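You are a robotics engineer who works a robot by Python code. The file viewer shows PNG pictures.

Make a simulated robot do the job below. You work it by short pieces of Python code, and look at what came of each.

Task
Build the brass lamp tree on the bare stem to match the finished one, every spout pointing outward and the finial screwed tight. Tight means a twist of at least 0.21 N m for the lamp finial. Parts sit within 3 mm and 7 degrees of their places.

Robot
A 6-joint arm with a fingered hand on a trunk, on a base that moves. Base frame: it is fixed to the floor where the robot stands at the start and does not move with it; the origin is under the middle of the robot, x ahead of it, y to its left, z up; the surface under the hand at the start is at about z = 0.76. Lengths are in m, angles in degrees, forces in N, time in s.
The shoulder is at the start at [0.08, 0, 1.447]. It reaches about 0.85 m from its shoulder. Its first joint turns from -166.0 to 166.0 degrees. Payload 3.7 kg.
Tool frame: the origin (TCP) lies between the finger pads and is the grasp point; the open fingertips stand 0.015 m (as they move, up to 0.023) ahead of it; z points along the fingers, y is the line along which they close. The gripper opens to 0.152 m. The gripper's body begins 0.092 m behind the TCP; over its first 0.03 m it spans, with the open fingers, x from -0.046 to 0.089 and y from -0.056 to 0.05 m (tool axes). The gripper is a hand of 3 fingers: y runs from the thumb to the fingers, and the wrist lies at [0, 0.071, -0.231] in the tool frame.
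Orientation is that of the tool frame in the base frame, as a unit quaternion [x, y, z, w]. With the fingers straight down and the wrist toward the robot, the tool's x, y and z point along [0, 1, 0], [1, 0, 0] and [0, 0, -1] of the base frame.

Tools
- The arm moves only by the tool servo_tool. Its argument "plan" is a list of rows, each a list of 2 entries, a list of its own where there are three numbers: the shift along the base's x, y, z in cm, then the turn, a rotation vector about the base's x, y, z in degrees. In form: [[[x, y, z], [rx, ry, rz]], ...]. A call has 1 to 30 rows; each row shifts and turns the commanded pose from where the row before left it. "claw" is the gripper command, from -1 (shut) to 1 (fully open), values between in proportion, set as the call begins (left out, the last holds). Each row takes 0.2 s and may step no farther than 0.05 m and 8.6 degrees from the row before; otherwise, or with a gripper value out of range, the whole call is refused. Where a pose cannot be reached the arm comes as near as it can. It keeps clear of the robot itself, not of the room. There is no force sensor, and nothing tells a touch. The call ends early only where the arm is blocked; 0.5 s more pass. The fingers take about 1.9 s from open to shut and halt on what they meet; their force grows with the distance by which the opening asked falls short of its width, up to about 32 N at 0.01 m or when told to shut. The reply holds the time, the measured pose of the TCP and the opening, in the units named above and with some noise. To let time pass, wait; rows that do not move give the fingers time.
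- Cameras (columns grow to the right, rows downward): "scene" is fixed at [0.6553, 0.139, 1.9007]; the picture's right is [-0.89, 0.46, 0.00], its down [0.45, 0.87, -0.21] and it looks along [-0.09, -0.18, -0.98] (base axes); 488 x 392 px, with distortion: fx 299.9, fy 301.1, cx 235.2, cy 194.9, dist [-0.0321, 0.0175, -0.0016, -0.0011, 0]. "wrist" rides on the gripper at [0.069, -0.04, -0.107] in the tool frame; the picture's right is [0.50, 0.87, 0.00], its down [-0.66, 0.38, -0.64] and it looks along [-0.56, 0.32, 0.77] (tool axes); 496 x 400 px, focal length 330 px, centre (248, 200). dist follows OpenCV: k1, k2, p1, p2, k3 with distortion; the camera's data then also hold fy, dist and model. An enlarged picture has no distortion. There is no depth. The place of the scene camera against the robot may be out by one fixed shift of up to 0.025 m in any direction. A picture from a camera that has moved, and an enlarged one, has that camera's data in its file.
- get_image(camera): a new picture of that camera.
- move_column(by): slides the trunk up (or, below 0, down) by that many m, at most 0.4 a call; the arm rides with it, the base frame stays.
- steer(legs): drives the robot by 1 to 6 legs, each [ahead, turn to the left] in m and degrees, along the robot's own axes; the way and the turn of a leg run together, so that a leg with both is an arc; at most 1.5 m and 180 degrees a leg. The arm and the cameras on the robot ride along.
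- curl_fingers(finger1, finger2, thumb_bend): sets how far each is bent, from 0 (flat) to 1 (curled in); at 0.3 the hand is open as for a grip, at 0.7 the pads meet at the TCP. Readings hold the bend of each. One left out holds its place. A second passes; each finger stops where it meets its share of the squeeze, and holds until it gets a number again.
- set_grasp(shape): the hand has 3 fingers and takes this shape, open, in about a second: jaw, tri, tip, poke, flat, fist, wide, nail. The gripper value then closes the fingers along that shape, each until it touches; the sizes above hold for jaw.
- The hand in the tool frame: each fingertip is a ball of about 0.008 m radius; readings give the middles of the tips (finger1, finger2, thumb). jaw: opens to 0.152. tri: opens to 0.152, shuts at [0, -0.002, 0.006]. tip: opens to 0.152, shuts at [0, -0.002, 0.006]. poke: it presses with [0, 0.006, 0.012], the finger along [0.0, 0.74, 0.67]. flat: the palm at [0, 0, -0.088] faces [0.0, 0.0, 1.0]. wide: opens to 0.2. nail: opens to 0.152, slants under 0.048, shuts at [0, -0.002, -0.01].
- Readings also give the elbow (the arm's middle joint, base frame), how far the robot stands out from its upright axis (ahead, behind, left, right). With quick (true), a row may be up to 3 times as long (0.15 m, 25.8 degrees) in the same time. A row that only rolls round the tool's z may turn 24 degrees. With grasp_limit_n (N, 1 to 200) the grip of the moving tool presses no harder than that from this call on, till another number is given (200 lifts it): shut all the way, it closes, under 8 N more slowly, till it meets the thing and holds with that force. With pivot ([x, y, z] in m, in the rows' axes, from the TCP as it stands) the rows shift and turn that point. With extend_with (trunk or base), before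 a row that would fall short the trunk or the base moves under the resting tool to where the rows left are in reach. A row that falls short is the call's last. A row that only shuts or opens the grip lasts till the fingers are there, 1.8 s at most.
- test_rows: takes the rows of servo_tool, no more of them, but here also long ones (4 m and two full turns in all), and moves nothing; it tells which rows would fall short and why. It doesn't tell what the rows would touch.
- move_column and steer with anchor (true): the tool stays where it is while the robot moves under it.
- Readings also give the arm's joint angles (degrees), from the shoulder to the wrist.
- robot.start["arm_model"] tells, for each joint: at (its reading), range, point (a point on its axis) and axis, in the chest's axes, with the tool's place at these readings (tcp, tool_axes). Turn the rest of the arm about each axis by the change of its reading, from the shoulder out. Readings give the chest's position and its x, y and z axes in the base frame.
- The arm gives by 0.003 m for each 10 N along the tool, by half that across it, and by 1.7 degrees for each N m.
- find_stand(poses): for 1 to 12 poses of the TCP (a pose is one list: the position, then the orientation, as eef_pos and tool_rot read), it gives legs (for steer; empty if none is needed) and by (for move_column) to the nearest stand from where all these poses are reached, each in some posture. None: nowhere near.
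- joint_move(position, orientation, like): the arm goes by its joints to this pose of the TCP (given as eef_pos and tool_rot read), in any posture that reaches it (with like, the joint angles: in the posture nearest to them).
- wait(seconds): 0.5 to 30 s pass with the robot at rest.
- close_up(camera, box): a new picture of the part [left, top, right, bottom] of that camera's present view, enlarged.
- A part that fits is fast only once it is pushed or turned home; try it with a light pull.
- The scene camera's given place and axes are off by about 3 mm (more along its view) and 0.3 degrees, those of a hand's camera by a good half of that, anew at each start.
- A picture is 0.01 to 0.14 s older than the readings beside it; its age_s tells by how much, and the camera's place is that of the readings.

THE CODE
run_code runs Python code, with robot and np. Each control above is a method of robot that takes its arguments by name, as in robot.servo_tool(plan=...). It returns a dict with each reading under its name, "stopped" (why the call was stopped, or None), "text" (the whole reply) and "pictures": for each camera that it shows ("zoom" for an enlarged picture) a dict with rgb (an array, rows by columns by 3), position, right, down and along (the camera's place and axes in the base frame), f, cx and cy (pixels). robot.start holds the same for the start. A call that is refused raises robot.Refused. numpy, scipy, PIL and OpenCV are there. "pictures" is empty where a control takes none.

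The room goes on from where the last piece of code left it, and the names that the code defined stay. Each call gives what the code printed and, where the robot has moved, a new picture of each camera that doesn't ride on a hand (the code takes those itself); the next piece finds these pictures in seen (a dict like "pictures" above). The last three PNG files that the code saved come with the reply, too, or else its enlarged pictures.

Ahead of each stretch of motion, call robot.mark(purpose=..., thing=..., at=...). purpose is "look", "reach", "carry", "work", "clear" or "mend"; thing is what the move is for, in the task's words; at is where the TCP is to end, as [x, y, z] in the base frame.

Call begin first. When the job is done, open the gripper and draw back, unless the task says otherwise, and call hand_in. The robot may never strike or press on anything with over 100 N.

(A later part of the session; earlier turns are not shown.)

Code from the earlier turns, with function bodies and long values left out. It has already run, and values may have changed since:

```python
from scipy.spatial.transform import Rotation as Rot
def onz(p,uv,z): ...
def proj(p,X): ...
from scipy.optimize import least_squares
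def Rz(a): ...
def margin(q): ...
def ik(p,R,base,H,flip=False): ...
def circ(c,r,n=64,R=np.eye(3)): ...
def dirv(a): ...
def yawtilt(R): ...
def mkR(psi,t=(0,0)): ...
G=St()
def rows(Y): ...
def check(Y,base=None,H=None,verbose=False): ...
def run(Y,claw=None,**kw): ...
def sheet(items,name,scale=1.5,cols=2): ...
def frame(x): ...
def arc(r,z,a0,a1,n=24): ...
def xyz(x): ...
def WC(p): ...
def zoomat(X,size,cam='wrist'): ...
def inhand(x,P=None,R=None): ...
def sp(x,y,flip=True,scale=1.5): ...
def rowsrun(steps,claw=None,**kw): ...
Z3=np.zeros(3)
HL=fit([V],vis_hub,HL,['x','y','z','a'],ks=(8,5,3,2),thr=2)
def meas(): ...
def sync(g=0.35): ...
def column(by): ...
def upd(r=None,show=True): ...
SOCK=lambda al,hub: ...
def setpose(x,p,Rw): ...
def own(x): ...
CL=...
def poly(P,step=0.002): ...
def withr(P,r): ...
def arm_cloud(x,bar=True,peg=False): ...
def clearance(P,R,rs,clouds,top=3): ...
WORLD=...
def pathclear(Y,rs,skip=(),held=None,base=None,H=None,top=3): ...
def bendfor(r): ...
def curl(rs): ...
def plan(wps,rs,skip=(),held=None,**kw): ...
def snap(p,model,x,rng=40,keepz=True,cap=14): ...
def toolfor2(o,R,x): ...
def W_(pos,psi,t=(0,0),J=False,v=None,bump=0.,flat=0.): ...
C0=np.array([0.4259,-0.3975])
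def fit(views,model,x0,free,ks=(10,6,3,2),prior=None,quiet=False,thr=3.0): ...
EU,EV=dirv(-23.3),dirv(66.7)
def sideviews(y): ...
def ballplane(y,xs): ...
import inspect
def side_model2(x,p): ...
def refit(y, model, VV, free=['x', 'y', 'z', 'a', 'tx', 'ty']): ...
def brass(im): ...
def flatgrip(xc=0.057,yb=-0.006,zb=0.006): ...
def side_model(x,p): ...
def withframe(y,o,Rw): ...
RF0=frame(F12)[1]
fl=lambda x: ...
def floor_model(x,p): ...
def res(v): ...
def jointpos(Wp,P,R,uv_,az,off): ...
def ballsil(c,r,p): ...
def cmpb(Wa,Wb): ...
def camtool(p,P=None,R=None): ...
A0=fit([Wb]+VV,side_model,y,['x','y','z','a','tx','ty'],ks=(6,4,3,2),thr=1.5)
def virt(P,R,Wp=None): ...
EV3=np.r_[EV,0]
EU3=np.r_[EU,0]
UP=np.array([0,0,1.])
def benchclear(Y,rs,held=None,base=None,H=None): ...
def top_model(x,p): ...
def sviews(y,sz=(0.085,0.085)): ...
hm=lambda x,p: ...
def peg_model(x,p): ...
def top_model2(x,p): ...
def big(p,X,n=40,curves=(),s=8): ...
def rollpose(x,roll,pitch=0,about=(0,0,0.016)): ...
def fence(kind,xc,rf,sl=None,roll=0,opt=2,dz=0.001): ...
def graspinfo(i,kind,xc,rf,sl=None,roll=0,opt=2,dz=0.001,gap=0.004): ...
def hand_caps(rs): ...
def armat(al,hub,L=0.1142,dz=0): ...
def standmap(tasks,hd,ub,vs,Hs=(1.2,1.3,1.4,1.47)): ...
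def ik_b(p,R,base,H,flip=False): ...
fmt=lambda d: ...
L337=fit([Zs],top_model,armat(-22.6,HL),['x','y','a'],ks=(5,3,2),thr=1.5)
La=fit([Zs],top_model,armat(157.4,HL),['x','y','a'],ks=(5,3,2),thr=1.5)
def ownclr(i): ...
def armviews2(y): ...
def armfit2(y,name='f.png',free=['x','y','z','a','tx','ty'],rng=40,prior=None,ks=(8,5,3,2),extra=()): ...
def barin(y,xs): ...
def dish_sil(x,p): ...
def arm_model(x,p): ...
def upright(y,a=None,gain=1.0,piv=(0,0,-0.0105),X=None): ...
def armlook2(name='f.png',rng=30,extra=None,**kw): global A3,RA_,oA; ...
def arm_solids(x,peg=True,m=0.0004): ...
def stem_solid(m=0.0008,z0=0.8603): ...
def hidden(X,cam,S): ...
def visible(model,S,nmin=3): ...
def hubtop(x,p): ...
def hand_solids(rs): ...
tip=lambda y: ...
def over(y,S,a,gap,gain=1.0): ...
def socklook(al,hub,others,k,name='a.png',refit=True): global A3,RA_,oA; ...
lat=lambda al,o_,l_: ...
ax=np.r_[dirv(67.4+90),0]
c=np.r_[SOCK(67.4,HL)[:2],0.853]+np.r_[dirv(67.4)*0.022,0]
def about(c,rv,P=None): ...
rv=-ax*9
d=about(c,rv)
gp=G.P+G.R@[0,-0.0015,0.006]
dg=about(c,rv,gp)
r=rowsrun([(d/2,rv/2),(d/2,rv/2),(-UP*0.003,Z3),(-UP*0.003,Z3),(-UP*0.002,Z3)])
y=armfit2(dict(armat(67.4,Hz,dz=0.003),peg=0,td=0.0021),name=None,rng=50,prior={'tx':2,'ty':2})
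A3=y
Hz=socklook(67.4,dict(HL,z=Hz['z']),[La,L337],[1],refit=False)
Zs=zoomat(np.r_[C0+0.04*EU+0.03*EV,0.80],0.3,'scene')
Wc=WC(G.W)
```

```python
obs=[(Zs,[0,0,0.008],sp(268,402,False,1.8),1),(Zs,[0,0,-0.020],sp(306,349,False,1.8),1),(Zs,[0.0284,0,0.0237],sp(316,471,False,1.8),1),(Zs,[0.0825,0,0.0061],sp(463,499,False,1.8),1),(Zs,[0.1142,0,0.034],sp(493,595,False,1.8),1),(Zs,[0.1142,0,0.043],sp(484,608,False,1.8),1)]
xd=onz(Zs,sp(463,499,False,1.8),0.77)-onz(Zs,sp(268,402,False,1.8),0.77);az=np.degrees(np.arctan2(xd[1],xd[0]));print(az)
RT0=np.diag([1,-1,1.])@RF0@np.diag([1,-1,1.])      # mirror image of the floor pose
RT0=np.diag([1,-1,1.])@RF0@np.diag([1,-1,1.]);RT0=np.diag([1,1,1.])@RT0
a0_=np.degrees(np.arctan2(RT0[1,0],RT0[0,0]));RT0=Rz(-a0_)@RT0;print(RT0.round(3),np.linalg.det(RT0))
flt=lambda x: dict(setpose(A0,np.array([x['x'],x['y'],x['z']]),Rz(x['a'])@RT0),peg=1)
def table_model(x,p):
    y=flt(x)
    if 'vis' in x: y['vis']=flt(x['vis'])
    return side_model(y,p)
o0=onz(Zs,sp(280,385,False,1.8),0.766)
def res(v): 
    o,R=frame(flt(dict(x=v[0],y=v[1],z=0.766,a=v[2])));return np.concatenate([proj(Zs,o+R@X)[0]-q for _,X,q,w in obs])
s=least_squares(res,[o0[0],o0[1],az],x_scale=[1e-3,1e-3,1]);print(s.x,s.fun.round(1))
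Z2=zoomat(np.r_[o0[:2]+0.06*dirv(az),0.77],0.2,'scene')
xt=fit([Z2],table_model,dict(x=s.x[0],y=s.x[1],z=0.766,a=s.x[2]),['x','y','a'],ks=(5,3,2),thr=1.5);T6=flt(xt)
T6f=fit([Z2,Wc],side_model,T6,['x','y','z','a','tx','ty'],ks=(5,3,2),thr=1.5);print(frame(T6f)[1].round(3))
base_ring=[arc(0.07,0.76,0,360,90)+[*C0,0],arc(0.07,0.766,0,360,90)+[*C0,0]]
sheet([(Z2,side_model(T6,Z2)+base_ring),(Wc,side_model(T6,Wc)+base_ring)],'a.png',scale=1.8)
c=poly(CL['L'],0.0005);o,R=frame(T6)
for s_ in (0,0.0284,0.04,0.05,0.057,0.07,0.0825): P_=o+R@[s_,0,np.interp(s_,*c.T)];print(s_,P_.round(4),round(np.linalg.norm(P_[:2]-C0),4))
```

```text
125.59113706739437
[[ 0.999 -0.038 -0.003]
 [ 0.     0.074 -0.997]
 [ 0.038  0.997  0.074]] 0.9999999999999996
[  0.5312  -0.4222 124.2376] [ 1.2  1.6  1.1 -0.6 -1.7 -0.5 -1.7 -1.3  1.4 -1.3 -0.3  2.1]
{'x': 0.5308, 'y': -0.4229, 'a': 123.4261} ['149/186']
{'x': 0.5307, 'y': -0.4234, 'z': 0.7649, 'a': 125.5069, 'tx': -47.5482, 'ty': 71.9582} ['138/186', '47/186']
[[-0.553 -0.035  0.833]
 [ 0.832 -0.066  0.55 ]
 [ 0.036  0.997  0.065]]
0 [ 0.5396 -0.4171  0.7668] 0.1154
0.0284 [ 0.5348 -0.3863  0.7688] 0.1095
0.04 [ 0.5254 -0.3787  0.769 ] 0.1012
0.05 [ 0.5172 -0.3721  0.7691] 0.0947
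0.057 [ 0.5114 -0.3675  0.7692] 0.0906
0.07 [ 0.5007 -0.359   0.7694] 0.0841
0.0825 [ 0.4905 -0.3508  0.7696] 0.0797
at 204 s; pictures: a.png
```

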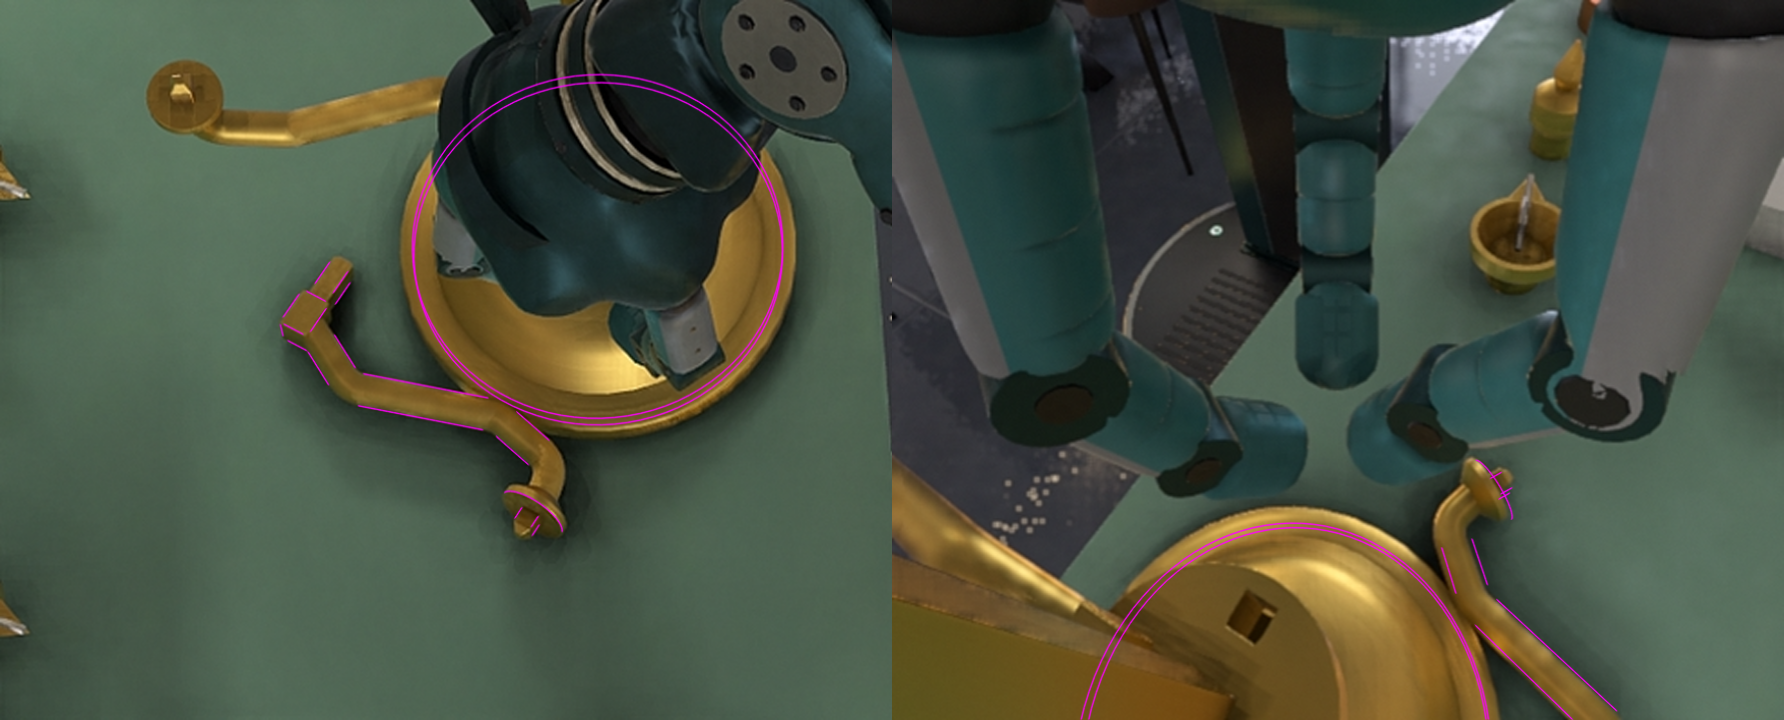

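```python
WORLD['foot']=np.concatenate([withr(circ((*C0,0.760+hh_-rr),r_,int(r_*900)),rr) for r_,hh_,rr in ((0.071,0.009,0.004),(0.064,0.011,0.004),(0.055,0.018,0.005),(0.046,0.025,0.005),(0.036,0.031,0.005),(0.026,0.036,0.005),(0.015,0.05,0.005),(0.012,0.065,0.006))])
def flatgrip2(xc,yb,zb=0.006,roll=0,sl=18.0,up=-1):
    """arm lying flat; up=-1: its +y side is up (tool z = -local y)"""
    c=poly(CL['L'],0.0005);hc=np.interp(xc,*c.T);s=np.radians(sl)
    yt=np.array([np.sin(s),0,np.cos(s)]);zt=np.array([0,float(up),0]);Rt=np.stack([np.cross(yt,zt),yt,zt],1)@Rot.from_rotvec([roll,0,0],degrees=True).as_matrix()
    tcp=np.array([xc,0,hc])-Rt@[0,yb,zb];return -Rt.T@tcp,Rt.T
T6l=dict(setpose(T6,xyz(T6),Rz(xt['a'])@np.array([[1,0,0],[0,0,-1],[0,1,0.]])),z=0.769)   # levelled, at the bar's height
for xc,sl,roll in ((0.036,10,15),(0.036,10,20),(0.04,18,15),(0.04,18,22),(0.033,0,20)):
    g=flatgrip2(xc,-0.006,0.011,roll,sl);p,ps,t=toolfor2(*g,T6l);Rt=mkR(ps,t);rs=[0.02,0.02,0.023]
    tz=[round(((p+Rt@np.r_[r*dirv(a),0.006])[2]-0.768)*1e3,1) for r,a in zip(rs,(30,150,270))]
    q=ik(p,Rt,G.base,G.H);print(xc,sl,roll,p.round(3),round(ps),t.round(0),tz,clearance(p,Rt,rs,{**WORLD,'own':arm_cloud(T6,peg=True)},4),None if q is None else q.round(0))
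g=flatgrip2(0.056,-0.004,0.008)
for dd in (0.03,0.045):
    y=dict(T6l,x=T6l['x']+dd*dirv(50)[0],y=T6l['y']+dd*dirv(50)[1]);p,ps,t=toolfor2(*g,y);Rt=mkR(ps,t);q=ik(p,Rt,G.base,G.H)
    print(dd,clearance(p,Rt,[0.018,0.018,0.026],WORLD,4),None if q is None else q.round(0))
for roll in (0,10):
  g=flatgrip2(0.056,-0.002,0.008,roll);p,ps,t=toolfor2(*g,armat(67.4,HL));Rt=mkR(ps,t);print(p,ps,t,clearance(p,Rt,[0.02,0.02,0.014],WORLD,4))
  for H in (1.15,1.25,1.335,1.42):
    q=ik(p,Rt,G.base,H);q2=ik(p,Rt,G.base,H,True);print(H,None if q is None else (q.round(0),round(margin(q)),q2.round(0),round(margin(q2))))
```

```text
0.036 10 15 [ 0.535 -0.375  0.778] -317 [-10.  11.] [np.float64(1.7), np.float64(1.7), np.float64(10.2)] [(3.9, 'tht', 'own'), (4.8, 'f2t', 'own'), (5.5, 'f1t', 'own'), (8.0, 'thd', 'own')] None
0.036 10 20 [ 0.535 -0.375  0.777] -317 [-14.  15.] [np.float64(0.2), np.float64(0.2), np.float64(11.5)] [(4.0, 'tht', 'own'), (4.8, 'f2t', 'own'), (5.5, 'f1t', 'own'), (8.0, 'thd', 'own')] None
0.04 18 15 [ 0.531 -0.372  0.778] -309 [-12.   9.] [np.float64(1.7), np.float64(1.7), np.float64(10.2)] [(3.2, 'f1t', 'own'), (4.0, 'tht', 'own'), (4.3, 'f2t', 'own'), (5.7, 'f1d', 'own')] None
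0.04 18 22 [ 0.531 -0.371  0.777] -309 [-17.  14.] [np.float64(-0.4), np.float64(-0.4), np.float64(12.0)] [(3.2, 'f1t', 'own'), (4.0, 'tht', 'own'), (4.3, 'f2t', 'own'), (5.7, 'f1d', 'own')] None
0.033 0 20 [ 0.539 -0.378  0.777] -327 [-11.  17.] [np.float64(0.2), np.float64(0.2), np.float64(11.5)] [(3.5, 'tht', 'own'), (5.9, 'f2t', 'own'), (7.6, 'thd', 'own'), (7.8, 'f1t', 'own')] None
0.03 [(13.2, 'thd', 'foot'), (15.7, 'thm', 'foot'), (15.9, 'tht', 'foot'), (31.0, 'thp', 'foot')] None
0.045 [(24.4, 'thm', 'foot'), (24.5, 'thd', 'foot'), (29.0, 'tht', 'foot'), (38.5, 'thp', 'foot')] None
[ 0.4481 -0.3234  0.8769] -364.6 [-34.5866 -83.0889] [(16.2, 'palm', 'L157'), (28.8, 'wrist', 'L157'), (30.8, 'thm', 'hubL'), (31.5, 'thd', 'hubL')]
1.15 (array([-28.,  11.,   0., 114.,  35., -85., -60.]), 30, array([ -28.,   11.,    0.,  114., -145.,   85.,  120.]), -30)
1.25 (array([-28.,   6.,   0.,  98.,  38., -68., -73.]), 47, array([ -28.,    6.,    0.,   98., -142.,   68.,  107.]), -13)
1.335 (array([-28.,   7.,   0.,  79.,  46., -54., -87.]), 61, array([ -28.,    7.,    0.,   79., -134.,   54.,   93.]), 1)
1.42 (array([ -28.,   14.,    0.,   48.,   64.,  -40., -113.]), 34, array([ -28.,   14.,    0.,   48., -116.,   40.,   67.]), 15)
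[ 0.4487 -0.3232  0.8782] -367.45946836451935 [-34.9309 -72.5199] [(22.0, 'palm', 'L157'), (33.0, 'thd', 'hubL'), (33.4, 'thm', 'hubL'), (35.5, 'tht', 'hubL')]
1.15 (array([-32.,  14.,   0., 120.,  25., -96., -53.]), 19, array([ -32.,   14.,    0.,  120., -155.,   96.,  127.]), -41)
1.25 (array([-32.,   7.,   0., 106.,  25., -77., -62.]), 38, array([ -32.,    7.,    0.,  106., -155.,   77.,  118.]), -22)
1.335 (array([-32.,   5.,   0.,  89.,  29., -61., -71.]), 54, array([ -32.,    5.,    0.,   89., -151.,   61.,  109.]), -6)
1.42 (array([-32.,   9.,   0.,  65.,  37., -44., -85.]), 51, array([ -32.,    9.,    0.,   65., -143.,   44.,   95.]), 11)
at 204 s; pictures: none, as the robot has not moved
```

```python
for xc,roll in ((0.046,15),(0.05,15),(0.053,15),(0.05,12),(0.053,18)):
    g=flatgrip2(xc,-0.0055,0.006+0.0125*np.tan(np.radians(roll))-0.0003,roll);p,ps,t=toolfor2(*g,T6l);Rt=mkR(ps,t);rs=[0.017,0.017,0.0215]
    tz=[round(float((p+Rt@np.r_[r*dirv(a),0.006])[2]-0.768)*1e3,1) for r,a in zip(rs,(30,150,270))]
    print(xc,roll,tz,clearance(p,Rt,rs,{**WORLD,'own':arm_cloud(T6,bar=False,peg=True)},4))
gT=flatgrip2(0.05,-0.0055,0.009,15);pT,psT,tT=toolfor2(*gT,T6l);pI,psI,tI=toolfor2(*gT,armat(67.4,HL))
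for H in (1.05,1.1,1.15,1.2,1.25,1.3):
    print(H,[(None if q is None else (q.round(0),round(margin(q)))) for q in (ik(pT,mkR(psT,tT),G.base,H),ik(pI+UP*0.03,mkR(psI,tI),G.base,H))])
```

```text
0.046 15 [0.3, 0.3, 8.1] [(6.6, 'tht', 'foot'), (8.4, 'thd', 'foot'), (12.2, 'f1m', 'own'), (14.4, 'f1d', 'own')]
0.05 15 [0.3, 0.3, 8.1] [(4.3, 'tht', 'foot'), (7.0, 'thd', 'foot'), (8.7, 'f1m', 'own'), (10.5, 'f1d', 'own')]
0.053 15 [0.3, 0.3, 8.1] [(2.7, 'tht', 'foot'), (5.7, 'thd', 'foot'), (6.1, 'f1m', 'own'), (7.7, 'f1d', 'own')]
0.05 12 [0.4, 0.4, 6.6] [(3.2, 'tht', 'foot'), (5.3, 'thd', 'foot'), (9.3, 'f1m', 'own'), (11.0, 'f1d', 'own')]
0.053 18 [0.3, 0.3, 9.5] [(4.1, 'tht', 'foot'), (5.5, 'f1m', 'own'), (7.2, 'f1d', 'own'), (7.4, 'thd', 'foot')]
1.05 [(array([ -68.,   56.,    0.,   63.,  -56., -102., -117.]), 13), (array([ -33.,   36.,    0.,  128.,   25., -127.,  -40.]), -12)]
1.1 [(array([ -68.,   52.,    0.,   59.,  -55.,  -98., -110.]), 17), (array([ -33.,   28.,    0.,  127.,   22., -118.,  -45.]), -3)]
1.15 [(array([ -68.,   50.,    0.,   52.,  -55.,  -92., -103.]), 23), (array([ -33.,   21.,    0.,  124.,   21., -109.,  -49.]), 6)]
1.2 [(array([-68.,  51.,   0.,  40., -55., -86., -94.]), 26), (array([-33.,  15.,   0., 119.,  20., -99., -53.]), 16)]
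1.25 [None, (array([-33.,  11.,   0., 113.,  20., -89., -56.]), 26)]
1.3 [None, (array([-33.,   8.,   0., 105.,  20., -79., -60.]), 36)]
at 204 s; pictures: none, as the robot has not moved
```

```python
WORLD['T6']=arm_cloud(T6,peg=True)
dH=1.19-G.H;RT=mkR(psT,tT);hov=pT-RT[:,2]*0.035+UP*0.005
c0=G.cmd.copy();rs=[0.017,0.017,0.0215]
mid=np.r_[C0+0.17*dirv(55),0.95]
qa=ik(c0[:3]+EV3*0.06+UP*0.02,mkR(c0[3],c0[4:]),G.base,G.H);qb=ik(hov-UP*dH,RT,G.base,G.H);print(qa.round(0),qb.round(0))
wps=[W_(c0[:3]+EV3*0.07+EU3*0.02+UP*0.03,c0[3],c0[4:]),W_(hov-UP*dH,psT,tT,J=True)]
Y,ok,c=plan(wps,rs,blend=0.8,wmax=8.5);print(Y[::3].round(3))
Yd=np.array([np.r_[hov-UP*dH*s,psT,tT] for s in np.linspace(1,0,12)]+[np.r_[pT+(hov-pT)*s,psT,tT] for s in np.linspace(1,0,6)]);pathclear(Yd,rs,H=1.19,top=4)
```

```text
[-54.  21.   0.  99.  16. -83. 145.] [ -69.   50.    0.   52.  -55.  -93. -103.]
rows 35 min margin 21.7 end margin 21.7 max joint step 7.7 max tilt 69.5
  clear mm [(9.5, 'stem', 'f2p', 13), (27.6, 'hubL', 'f1t', 1), (37.5, 'L157', 'f1m', 1)]
[[   0.447   -0.336    0.881 -202.68    -7.417    3.812]
 [   0.482   -0.304    0.914 -194.29   -14.923    9.192]
 [   0.469   -0.351    0.93  -175.657  -30.739   16.876]
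 [   0.472   -0.391    0.953 -153.914  -46.527   18.627]
 [   0.49    -0.422    0.977 -128.5    -60.091   13.327]
 [   0.519   -0.44     0.994  -99.768  -68.184    1.746]
 [   0.55    -0.445    1.     -69.409  -68.156  -12.248]
 [   0.577   -0.44     0.995  -39.961  -60.339  -23.029]
 [   0.592   -0.426    0.981  -13.489  -48.052  -26.678]
 [   0.591   -0.406    0.965    9.249  -35.033  -22.585]
 [   0.573   -0.385    0.954   28.564  -23.599  -12.195]
 [   0.542   -0.366    0.956   45.246  -14.652    2.626]]
  clear mm [(0.8, 'T6', 'f1t', 17), (4.3, 'foot', 'tht', 17), (17.5, 'L337', 'thp', 11), (28.4, 'hubL', 'thp', 17)]
at 204 s; pictures: none, as the robot has not moved
```

```python
def yawpath(P0,P1,x0,x1,base=None,H=None,n=40,bulge=Z3,minm=8,maxtilt=45):
    """waypoints for a long turn; leans the hand only as much as the wrist needs"""
    base=base or G.base;H=H or G.H;S=np.linspace(0,1,n);T=[];best=[]
    grid=np.array([(a,b) for a in np.arange(-45,46,5) for b in np.arange(-45,46,5) if np.hypot(a,b)<=maxtilt],float)
    cost=None;back=[];Q=[]
    for k,s in enumerate(S):
        p=P0+(P1-P0)*s+np.array(bulge)*np.sin(np.pi*s);x=x0+(x1-x0)*s;cand=grid if 0<k<n-1 else x[None,1:]
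        qs=[ik(p,mkR(x[0],t),base,H) for t in cand];m=np.array([margin(q) for q in qs]);ok=m>(minm if 0<k<n-1 else 0)
        if not ok.any(): return None
        cand=cand[ok];qs=np.array([q for q,o in zip(qs,ok) if o]);c=0.002*((cand-x[1:])**2).sum(1)
        if cost is not None:
            tr=cost[None]+0.1*((cand[:,None]-T[-1][None])**2).sum(2)+1e4*(np.abs(qs[:,None]-Q[-1][None]).max(2)>25);back.append(tr.argmin(1));c=c+tr.min(1)
        cost=c;T.append(cand);Q.append(qs)
    if cost.min()>1e4: return None
    i=0;ts=[T[-1][0]]
    for k in range(n-2,-1,-1): i=back[k][i];ts.append(T[k][i])
    ts=np.array(ts[::-1]);from scipy.ndimage import gaussian_filter1d as gf;lin=x0[1:]+(x1[1:]-x0[1:])*S[:,None];e=gf(ts-lin,1.5,axis=0,mode='constant');e-=e[0]+(e[-1]-e[0])*S[:,None]
    return [W_(P0+(P1-P0)*s+np.array(bulge)*np.sin(np.pi*s),x0[0]+(x1[0]-x0[0])*s,l+d) for s,l,d in zip(S,lin,e)][1:]
P0=c0[:3]+EV3*0.06+EU3*0.03+UP*0.03
for bl in (Z3,np.r_[dirv(30)*0.06,-0.03]):
    w=yawpath(P0,hov-UP*dH,np.r_[c0[3],c0[4:]],np.r_[psT+360 if psT<0 else psT,tT],bulge=bl)
    if w is None: print('none');continue
    wps=[W_(P0,c0[3],c0[4:])]+w
    Y,ok,c=plan(wps,rs,blend=0.8,wmax=8.5);print(Y[::4].round(3))
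```

```text
none
none
at 204 s; pictures: none, as the robot has not moved
```

```python
x1=np.r_[psT+360 if psT<0 else psT,tT]
for bl in (np.r_[EV*0.08,-0.04],np.r_[EV*0.10-EU*0.03,-0.05],np.r_[EV*0.13-EU*0.05,-0.04],np.r_[EV*0.07-EU*0.06,-0.02]):
    w=yawpath(P0,hov-UP*dH,np.r_[c0[3],c0[4:]],x1,bulge=bl,minm=6)
    if w is None: print('none');continue
    wps=[W_(P0,c0[3],c0[4:])]+w
    Y,ok,c=plan(wps,rs,blend=0.8,wmax=8.5);print(Y[::5].round(3))
```

```text
none
none
none
none
at 204 s; pictures: none, as the robot has not moved
```

```python
grid=[(a,b) for a in np.arange(-60,61,5) for b in np.arange(-60,61,5) if np.hypot(a,b)<=60];grid.sort(key=lambda t:np.hypot(*t))
for P_ in (np.r_[C0+EV*0.13+EU*0.05,0.92],np.r_[C0+EV*0.2+EU*0.03,0.88],np.r_[C0+EV*0.25,0.87]):
    out=[]
    for ps in range(-210,61,30):
        for t in grid:
            q=ik(P_,mkR(ps,t),G.base,G.H)
            if margin(q)>6: out.append(f'{ps}:{np.hypot(*t):.0f}/{q[6]:.0f}');break
        else: out.append(f'{ps}:-')
    print(out)
print(np.r_[c0[3],c0[4:]],x1,margin(ik(hov-UP*dH,RT,G.base,G.H)))
```

```text
['-210:0/157', '-180:0/128', '-150:0/101', '-120:28/64', '-90:45/36', '-60:51/9', '-30:49/-22', '0:39/-48', '30:5/-86', '60:0/-115']
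['-210:0/162', '-180:0/132', '-150:0/106', '-120:21/71', '-90:39/39', '-60:46/12', '-30:46/-12', '0:39/-39', '30:18/-75', '60:0/-109']
['-210:5/166', '-180:0/137', '-150:0/112', '-120:21/82', '-90:39/43', '-60:46/18', '-30:47/-15', '0:40/-40', '30:25/-69', '60:0/-107']
[-202.6802   -7.4168    3.8118] [ 51.4261 -11.7271   9.3529] 21.749306348236004
at 204 s; pictures: none, as the robot has not moved
```

```python
_src=inspect.getsource(yawpath).replace("np.arange(-45,46,5)","np.arange(-65,66,5)");YPSRC=_src;exec(_src)
w=yawpath(P0,hov-UP*dH,np.r_[c0[3],c0[4:]],x1,bulge=np.r_[EV*0.06,-0.01],minm=12,maxtilt=65)
wps=[W_(P0,c0[3],c0[4:])]+w
Y,ok,c=plan(wps,rs,blend=0.8,wmax=8.5);print(Y[::4].round(3));benchclear(Y,rs)
R_=rows(Y);print(robot.test_rows(plan=R_[:30])['text'])
```

```text
rows 37 min margin 9.0 end margin 21.7 max joint step 8.0 max tilt 55.8
  clear mm [(13.7, 'stem', 'cam', 1), (27.0, 'hubL', 'f1t', 1), (36.9, 'L157', 'f1m', 1)]
[[   0.447   -0.336    0.881 -202.68    -7.417    3.812]
 [   0.506   -0.284    0.912 -182.503   -8.802    1.796]
 [   0.519   -0.273    0.915 -149.893  -12.604   -2.062]
 [   0.527   -0.268    0.918 -122.995  -29.348  -12.733]
 [   0.534   -0.267    0.922  -94.42   -44.497  -18.61 ]
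 [   0.538   -0.276    0.929  -60.143  -48.303  -27.004]
 [   0.538   -0.293    0.937  -26.639  -47.041  -27.715]
 [   0.535   -0.315    0.945    2.116  -39.947  -18.239]
 [   0.532   -0.335    0.952   25.704  -27.292   -3.294]
 [   0.528   -0.356    0.96    48.701  -12.987    8.429]]
  bench (0.104, 'f2t', 0)
every row is in reach
fingertips at the last pose, as now bent (base frame): [[0.541, -0.315, 0.937], [0.547, -0.337, 0.954], [0.525, -0.331, 0.945]]
at 204 s; pictures: scene
```

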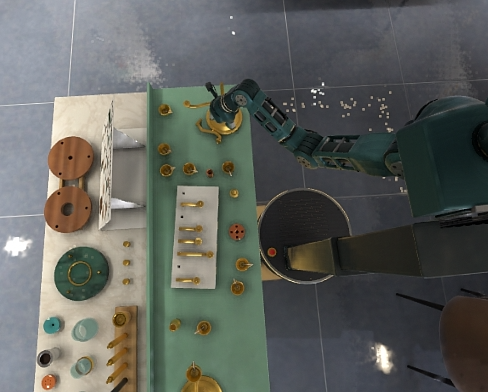

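```python
robot.mark(purpose='mend',thing='fallen long arm',at=[float(x) for x in pT])
Y,ok,c=plan(wps,rs,blend=0.8,wmax=10.8);assert ok and c>10 and len(Y)<=31
r=run(Y,quick=True);sync();print('reach' in r['text'])
assert np.linalg.norm(meas()[:3]-G.cmd[:3])<0.006
r=column(dH)
r=curl([0.0165,0.0165,0.021])
Wc=WC(G.W);VV=sideviews(T6)
xt2=snap(Wc,table_model,xt,keepz=True,rng=15);xt2=fit([Wc]+VV,table_model,xt2,['x','y','a'],ks=(12,8,5,3),thr=1.5);xt2=fit([Wc]+VV,table_model,xt2,['x','y','z','a'],ks=(4,3,2),thr=1.5)
sheet([(Wc,side_model(flt(xt2),Wc)+base_ring),(VV[2],side_model(flt(xt2),VV[2]))],'a.png',scale=1.7)
```

```text
rows 29 min margin 8.9 end margin 21.7 max joint step 10.2 max tilt 55.8
  clear mm [(13.9, 'stem', 'cam', 1), (27.1, 'hubL', 'f1t', 1), (37.1, 'L157', 'f1m', 1)]
t=210.3 P=[ 0.5303 -0.3584  0.9617] psi=51.7 tilt=[-11.8   9.7] w=0.0094 H=1.335 q=[-69, 51, 0, 51, -55, -93, -103]
  lag mm/deg [2.9 0.7 0.6] [ 0.3  -0.02  0.32]
False
t=212.5 P=[ 0.5298 -0.357   0.8171] psi=51.7 tilt=[-11.8   9.5] w=0.0094 H=1.190 q=[-69, 50, 0, 52, -55, -93, -103]
  lag mm/deg [1.5 1.  1.5] [0.04 0.03 0.12]
t=214.0 P=[ 0.5301 -0.3592  0.8158] psi=51.6 tilt=[-11.8   9.6] w=0.0195 H=1.190 q=[-69, 50, 0, 51, -55, -93, -102]
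tips [[0.0164, 0.0093, 0.0062], [-0.0158, 0.0094, 0.0056], [0.0004, -0.0218, 0.0062]] [0.65, 0.65, 0.63]
{'x': 0.5313, 'y': -0.4235, 'a': 123.2713} ['81/172', '23/172', '60/172', '78/172']
{'x': 0.5313, 'y': -0.4235, 'z': 0.766, 'a': 123.2702} ['81/172', '21/172', '59/172', '79/172']
at 214 s; pictures: scene, a.png
```

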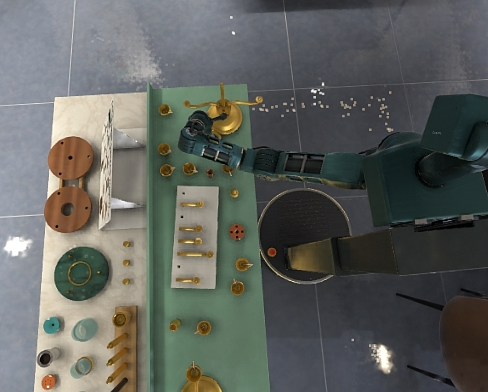

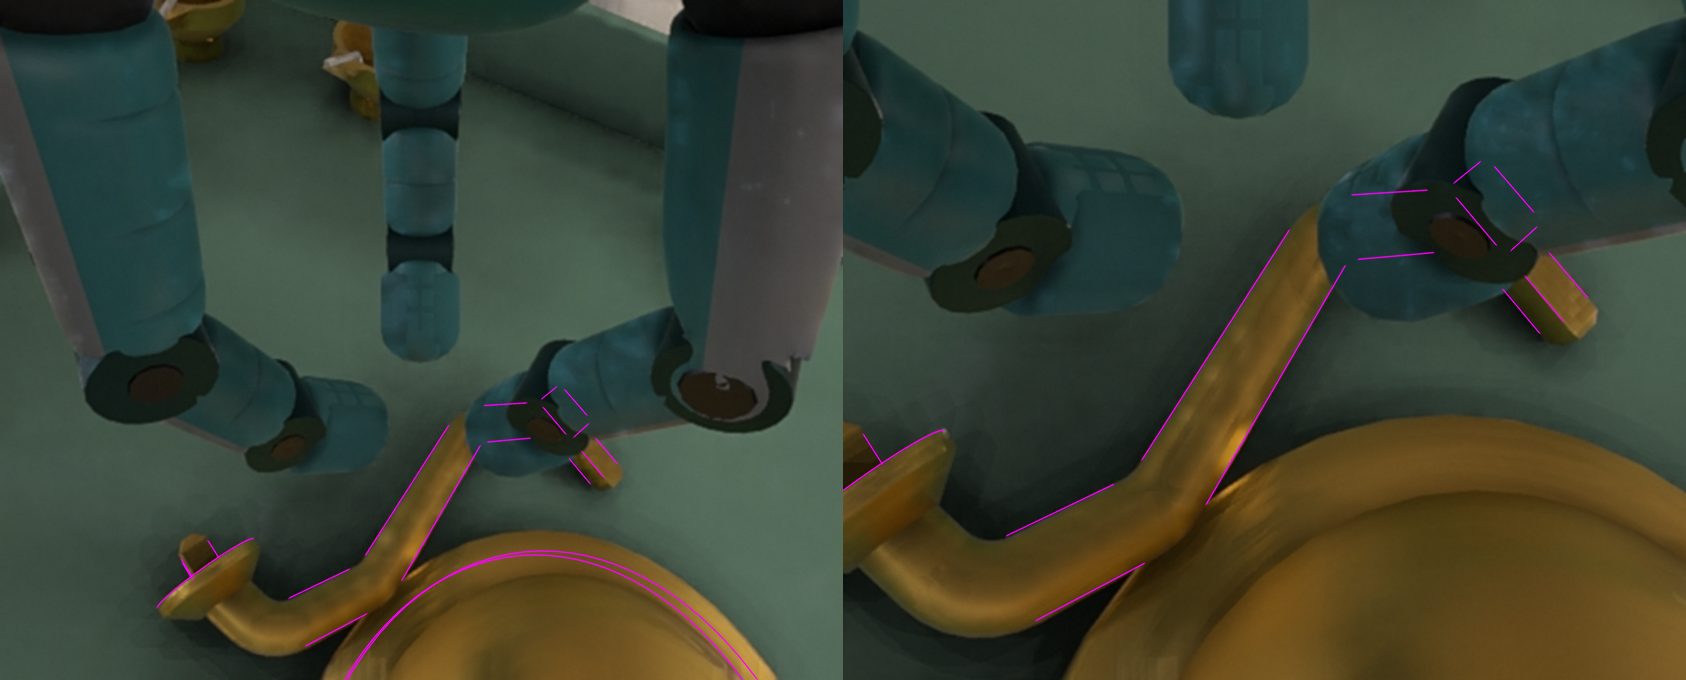

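```python
T6l=dict(setpose(T6,xyz(flt(xt2)),Rz(xt2['a'])@np.array([[1,0,0],[0,0,-1],[0,1,0.]])),z=0.7693)
gT=flatgrip2(0.051,-0.005,0.009,15);pT,psT,tT=toolfor2(*gT,T6l);d=pT-G.P+UP*0.001;print(d,psT,tT)
r=rowsrun([(d*[0.45,0.45,0.3],Z3),(d*[0.4,0.4,0.35],Z3),(d*[0.15,0.15,0.25],Z3),(d*[0,0,0.1],Z3)]);print(r['fingertips'],'reach' in r['text'])
Wc=WC(G.W);VV=sideviews(flt(xt2))
xt2=fit([Wc]+VV,table_model,xt2,['x','y','a'],ks=(16,12,8,5,3),thr=1.5);xt2=fit([Wc]+VV,table_model,xt2,['x','y','z','a'],ks=(4,3,2),thr=1.5)
print(barin(flt(xt2),[0.036,0.051,0.066]))
sheet([(Wc,side_model(flt(xt2),Wc)),(VV[2],side_model(flt(xt2),VV[2]))],'a.png',scale=1.7)
```

```text
[-0.0086 -0.0071 -0.0381] 51.270181235125335 [-11.7016   9.3847]
t=215.1 P=[ 0.5212 -0.365   0.7785] psi=51.6 tilt=[-11.8   9.6] w=0.0191 H=1.190 q=[-68, 50, 0, 44, -55, -88, -97]
  cmd [  0.5207  -0.3654   0.778   51.5524 -11.7179   9.5237] lag mm [-0.2 -0.2  1. ]
[[0.0143, 0.0083, 0.0059], [-0.0158, 0.0094, 0.0056], [0.0004, -0.0218, 0.0062]] False
{'x': 0.5315, 'y': -0.4225, 'a': 123.4495} ['72/172', '20/172', '42/172', '54/172']
{'x': 0.5313, 'y': -0.4225, 'z': 0.7664, 'a': 123.4112} ['78/172', '20/172', '46/172', '60/172']
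[[-0.0161 -0.0048  0.0107]
 [-0.0003 -0.0048  0.0105]
 [ 0.0154 -0.0048  0.0104]]
at 215 s; pictures: scene, a.png
```

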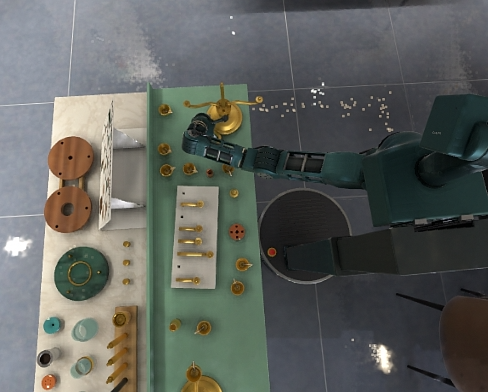

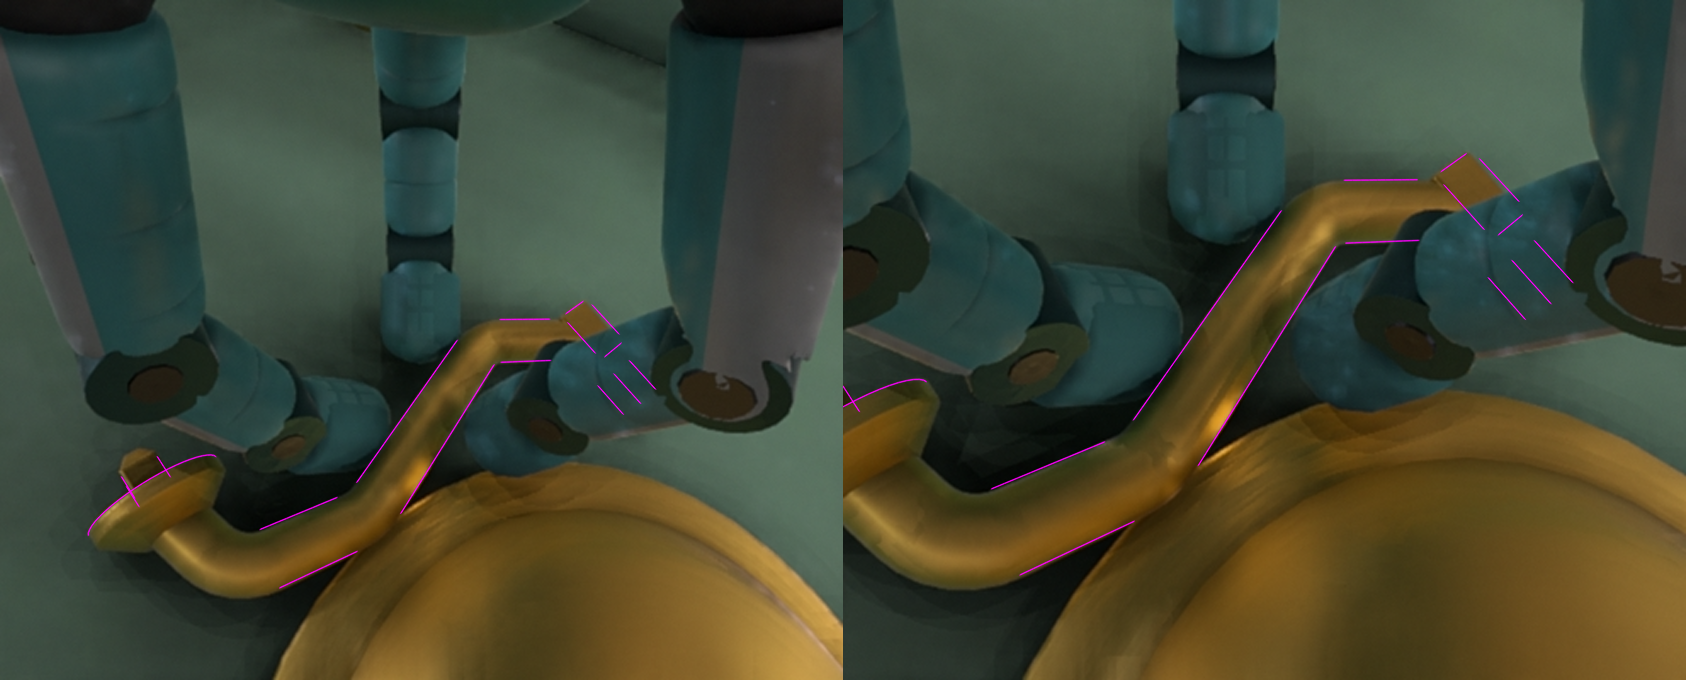

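```python
r=rowsrun([(-UP*0.001,Z3)]);print(r['fingertips'])
r=robot.curl_fingers(thumb_bend=bendfor(0.0100));upd(r);print(r['fingertips'],r['bend'],'lag',((G.P+np.array(r['eef_pos']))/2*1e3-G.cmd[:3]*1e3).round(1))
Wa=WC(G.W);VV=sideviews(flt(xt2))
xt3=snap(VV[2],table_model,xt2,keepz=True,rng=25);xt3=fit([Wa]+VV,table_model,xt3,['x','y','a'],ks=(16,12,8,5,3),thr=1.5)
y=fit([Wa]+VV,side_model,flt(xt3),['x','y','z','a','tx','ty'],ks=(6,4,3,2),thr=1.5)
print(barin(y,[0.036,0.051,0.066]))
sheet([(Wa,side_model(y,Wa)),(VV[2],side_model(y,VV[2]))],'a.png',scale=1.7)
```

```text
t=215.3 P=[ 0.5211 -0.365   0.7783] psi=51.6 tilt=[-11.7   9.6] w=0.019 H=1.190 q=[-68, 50, 0, 44, -55, -88, -97]
  cmd [  0.5207  -0.3654   0.777   51.5524 -11.7179   9.5237] lag mm [-0.3 -0.2  1.8]
[[0.0143, 0.0083, 0.0059], [-0.0158, 0.0094, 0.0056], [0.0004, -0.0218, 0.0062]]
t=216.6 P=[ 0.5212 -0.3671  0.7809] psi=51.5 tilt=[-12.2   9.4] w=0.0115 H=1.190 q=[-68, 50, 0, 44, -55, -88, -97]
[[0.017, 0.0104, 0.0071], [-0.0162, 0.009, 0.0071], [0.0011, -0.0112, 0.005]] [0.64, 0.65, 0.67] lag [ 0.3 -0.8  4.2]
{'x': 0.5333, 'y': -0.4216, 'a': 124.1635} ['44/186', '9/186', '27/186', '33/186']
{'x': 0.534, 'y': -0.4211, 'z': 0.7661, 'a': 129.6056, 'tx': -51.2955, 'ty': 73.2858} ['70/186', '15/186', '43/186', '55/186']
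[[-0.0153 -0.0005  0.0123]
 [ 0.0004 -0.0013  0.0113]
 [ 0.0161 -0.002   0.0102]]
at 217 s; pictures: scene, a.png
```

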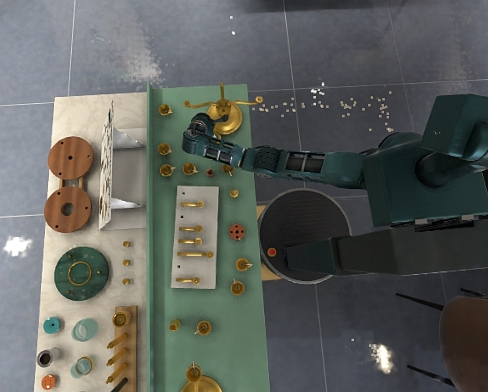

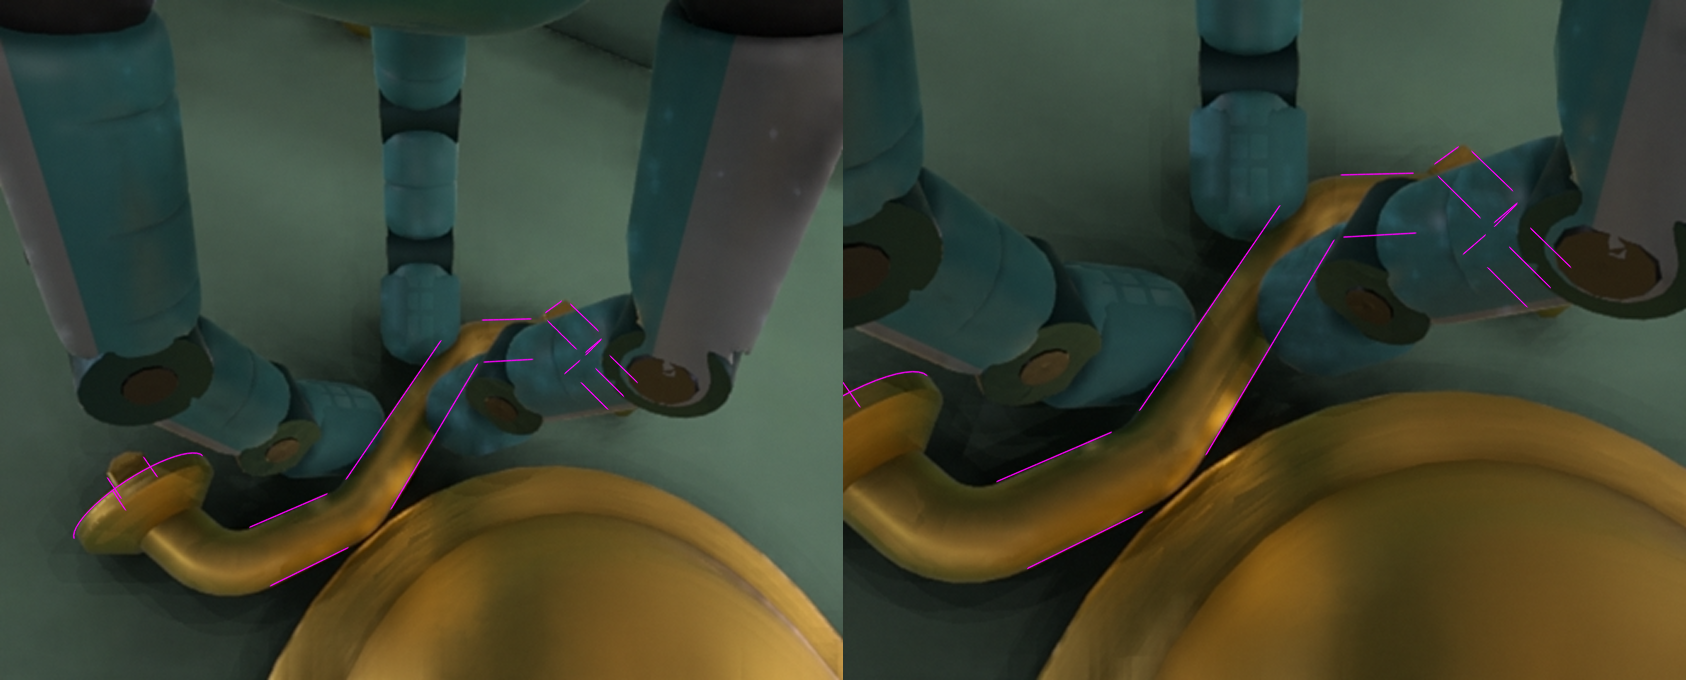

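```python
r=robot.curl_fingers(thumb_bend=bendfor(0.019));upd(r);print(r['fingertips'])
e=np.r_[dirv(51.5),0];al_=np.r_[dirv(141.5),0];rvT=-np.r_[G.cmd[4:],0]
dz=0.7772-G.cmd[2]
steps=[(e*0.006+UP*0.0012,Z3),(e*0.008+al_*0.002,rvT*0.3),(e*0.008+al_*0.002+UP*(dz-0.0012)*0.5,rvT*0.35),(e*0.006+UP*(dz-0.0012)*0.5,rvT*0.35)]
Y=[G.cmd.copy()]
for d_,rv_ in steps:
    yy,tt=yawtilt(Rot.from_rotvec(rv_,degrees=True).as_matrix()@mkR(Y[-1][3],Y[-1][4:]));Y.append(np.r_[Y[-1][:3]+d_,yy,tt])
Y=np.array(Y);check(Y);cl=pathclear(Y,[0.0175,0.0175,0.02],skip=('T6',));assert cl[0][0]>2
r=rowsrun(steps);print(r['fingertips'],'reach' in r['text'])
Wc=WC(G.W);x_=dict(xt3,x=xt3['x']+e[0]*0.019,y=xt3['y']+e[1]*0.019);x_=snap(Wc,table_model,x_,keepz=True,rng=20);x_=fit([Wc],table_model,x_,['x','y','a'],ks=(10,6,4,3),thr=1.5)
VV=sideviews(flt(x_));xt4=fit([Wc]+VV,table_model,x_,['x','y','z','a'],ks=(8,5,3,2),thr=1.5)
print(barin(flt(xt4),[0.036,0.051,0.056,0.066]))
sheet([(Wc,side_model(flt(xt4),Wc)),(VV[2],side_model(flt(xt4),VV[2]))],'a.png',scale=1.7)
```

```text
t=217.8 P=[ 0.5209 -0.3659  0.78  ] psi=51.5 tilt=[-12.    9.5] w=0.0139 H=1.190 q=[-68, 50, 0, 44, -55, -88, -97]
[[0.016, 0.0089, 0.0061], [-0.0159, 0.0089, 0.0066], [-0.0001, -0.0145, 0.0047]]
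rows 4 min margin 22.8 end margin 22.8 max joint step 5.4 max tilt 15.1
  clear mm [(5.8, 'foot', 'tht', 1), (29.0, 'L337', 'thp', 1), (29.2, 'hubL', 'thp', 1)]
t=219.0 P=[ 0.5347 -0.3424  0.7809] psi=51.5 tilt=[-0.3  0. ] w=0.0115 H=1.190 q=[-65, 50, 0, 50, -40, -92, -103]
  cmd [ 0.535  -0.341   0.7772 51.5524 -0.     -0.    ] lag mm [-0.7 -1.7  3.4]
[[0.0152, 0.0088, 0.0065], [-0.0159, 0.0089, 0.0066], [-0.0001, -0.0145, 0.0047]] False
{'x': 0.549, 'y': -0.399, 'a': 124.7693} ['35/181']
{'x': 0.5493, 'y': -0.3955, 'z': 0.7667, 'a': 125.8362} ['50/181', '9/181', '43/181', '40/181']
[[-0.0157 -0.0023  0.0113]
 [ 0.0001 -0.0029  0.011 ]
 [ 0.0053 -0.0032  0.011 ]
 [ 0.0158 -0.0036  0.0108]]
at 219 s; pictures: scene, a.png
```

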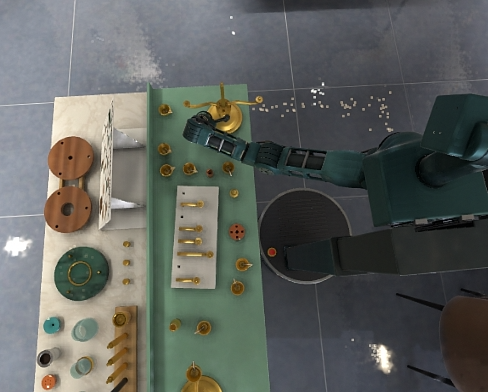

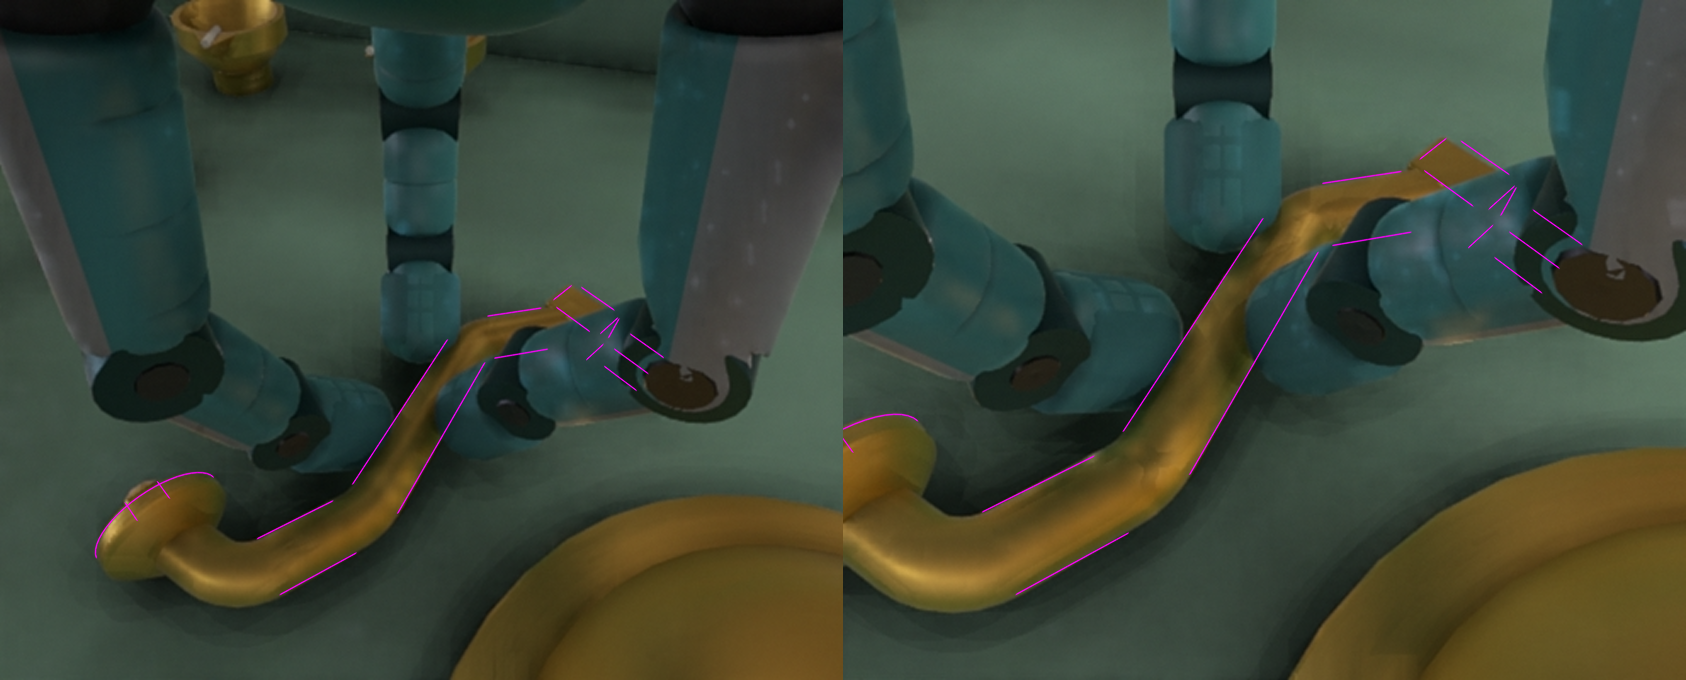

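```python
r=robot.curl_fingers(thumb_bend=bendfor(0.022));upd(r);print(r['fingertips'],r['bend'],'lag',((G.P+np.array(r['eef_pos']))/2*1e3-G.cmd[:3]*1e3).round(1))
Wc=WC(G.W);x_=snap(Wc,table_model,xt4,keepz=True,rng=10);x_=fit([Wc],table_model,x_,['x','y','a'],ks=(6,4,3),thr=1.5)
VV=sideviews(flt(x_));xt4=fit([Wc]+VV,table_model,x_,['x','y','z','a'],ks=(8,5,3,2),thr=1.5)
y=fit([Wc]+VV,side_model,flt(xt4),['x','y','z','a','tx','ty'],ks=(6,4,3,2),thr=1.5)
print(barin(flt(xt4),[0.036,0.051,0.056,0.066]),barin(y,[0.036,0.051,0.056,0.066]))
sheet([(Wc,side_model(y,Wc)),(VV[2],side_model(y,VV[2]))],'a.png',scale=1.7)
```

```text
t=220.0 P=[ 0.5347 -0.3423  0.7788] psi=51.6 tilt=[-0.1  0.1] w=0.0214 H=1.191 q=[-65, 50, 0, 50, -40, -92, -103]
[[0.0164, 0.0093, 0.0059], [-0.0151, 0.0092, 0.0065], [0.0003, -0.0238, 0.0061]] [0.65, 0.65, 0.62] lag [ 0.3 -1.2  0.8]
{'x': 0.5486, 'y': -0.3969, 'a': 127.089} ['89/181']
{'x': 0.5485, 'y': -0.3969, 'z': 0.7677, 'a': 127.3329} ['94/181', '36/181', '53/181', '90/181']
{'x': 0.5491, 'y': -0.3968, 'z': 0.7664, 'a': 130.163, 'tx': -50.8232, 'ty': 66.5776} ['98/181', '36/181', '58/181', '99/181']
[[-0.0152 -0.0047  0.0081]
 [ 0.0006 -0.0058  0.0079]
 [ 0.0058 -0.0061  0.0079]
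 [ 0.0163 -0.0068  0.0077]] [[-0.0155 -0.0046  0.0083]
 [ 0.0002 -0.0057  0.0082]
 [ 0.0055 -0.006   0.0081]
 [ 0.016  -0.0068  0.008 ]]
at 220 s; pictures: scene, a.png
```

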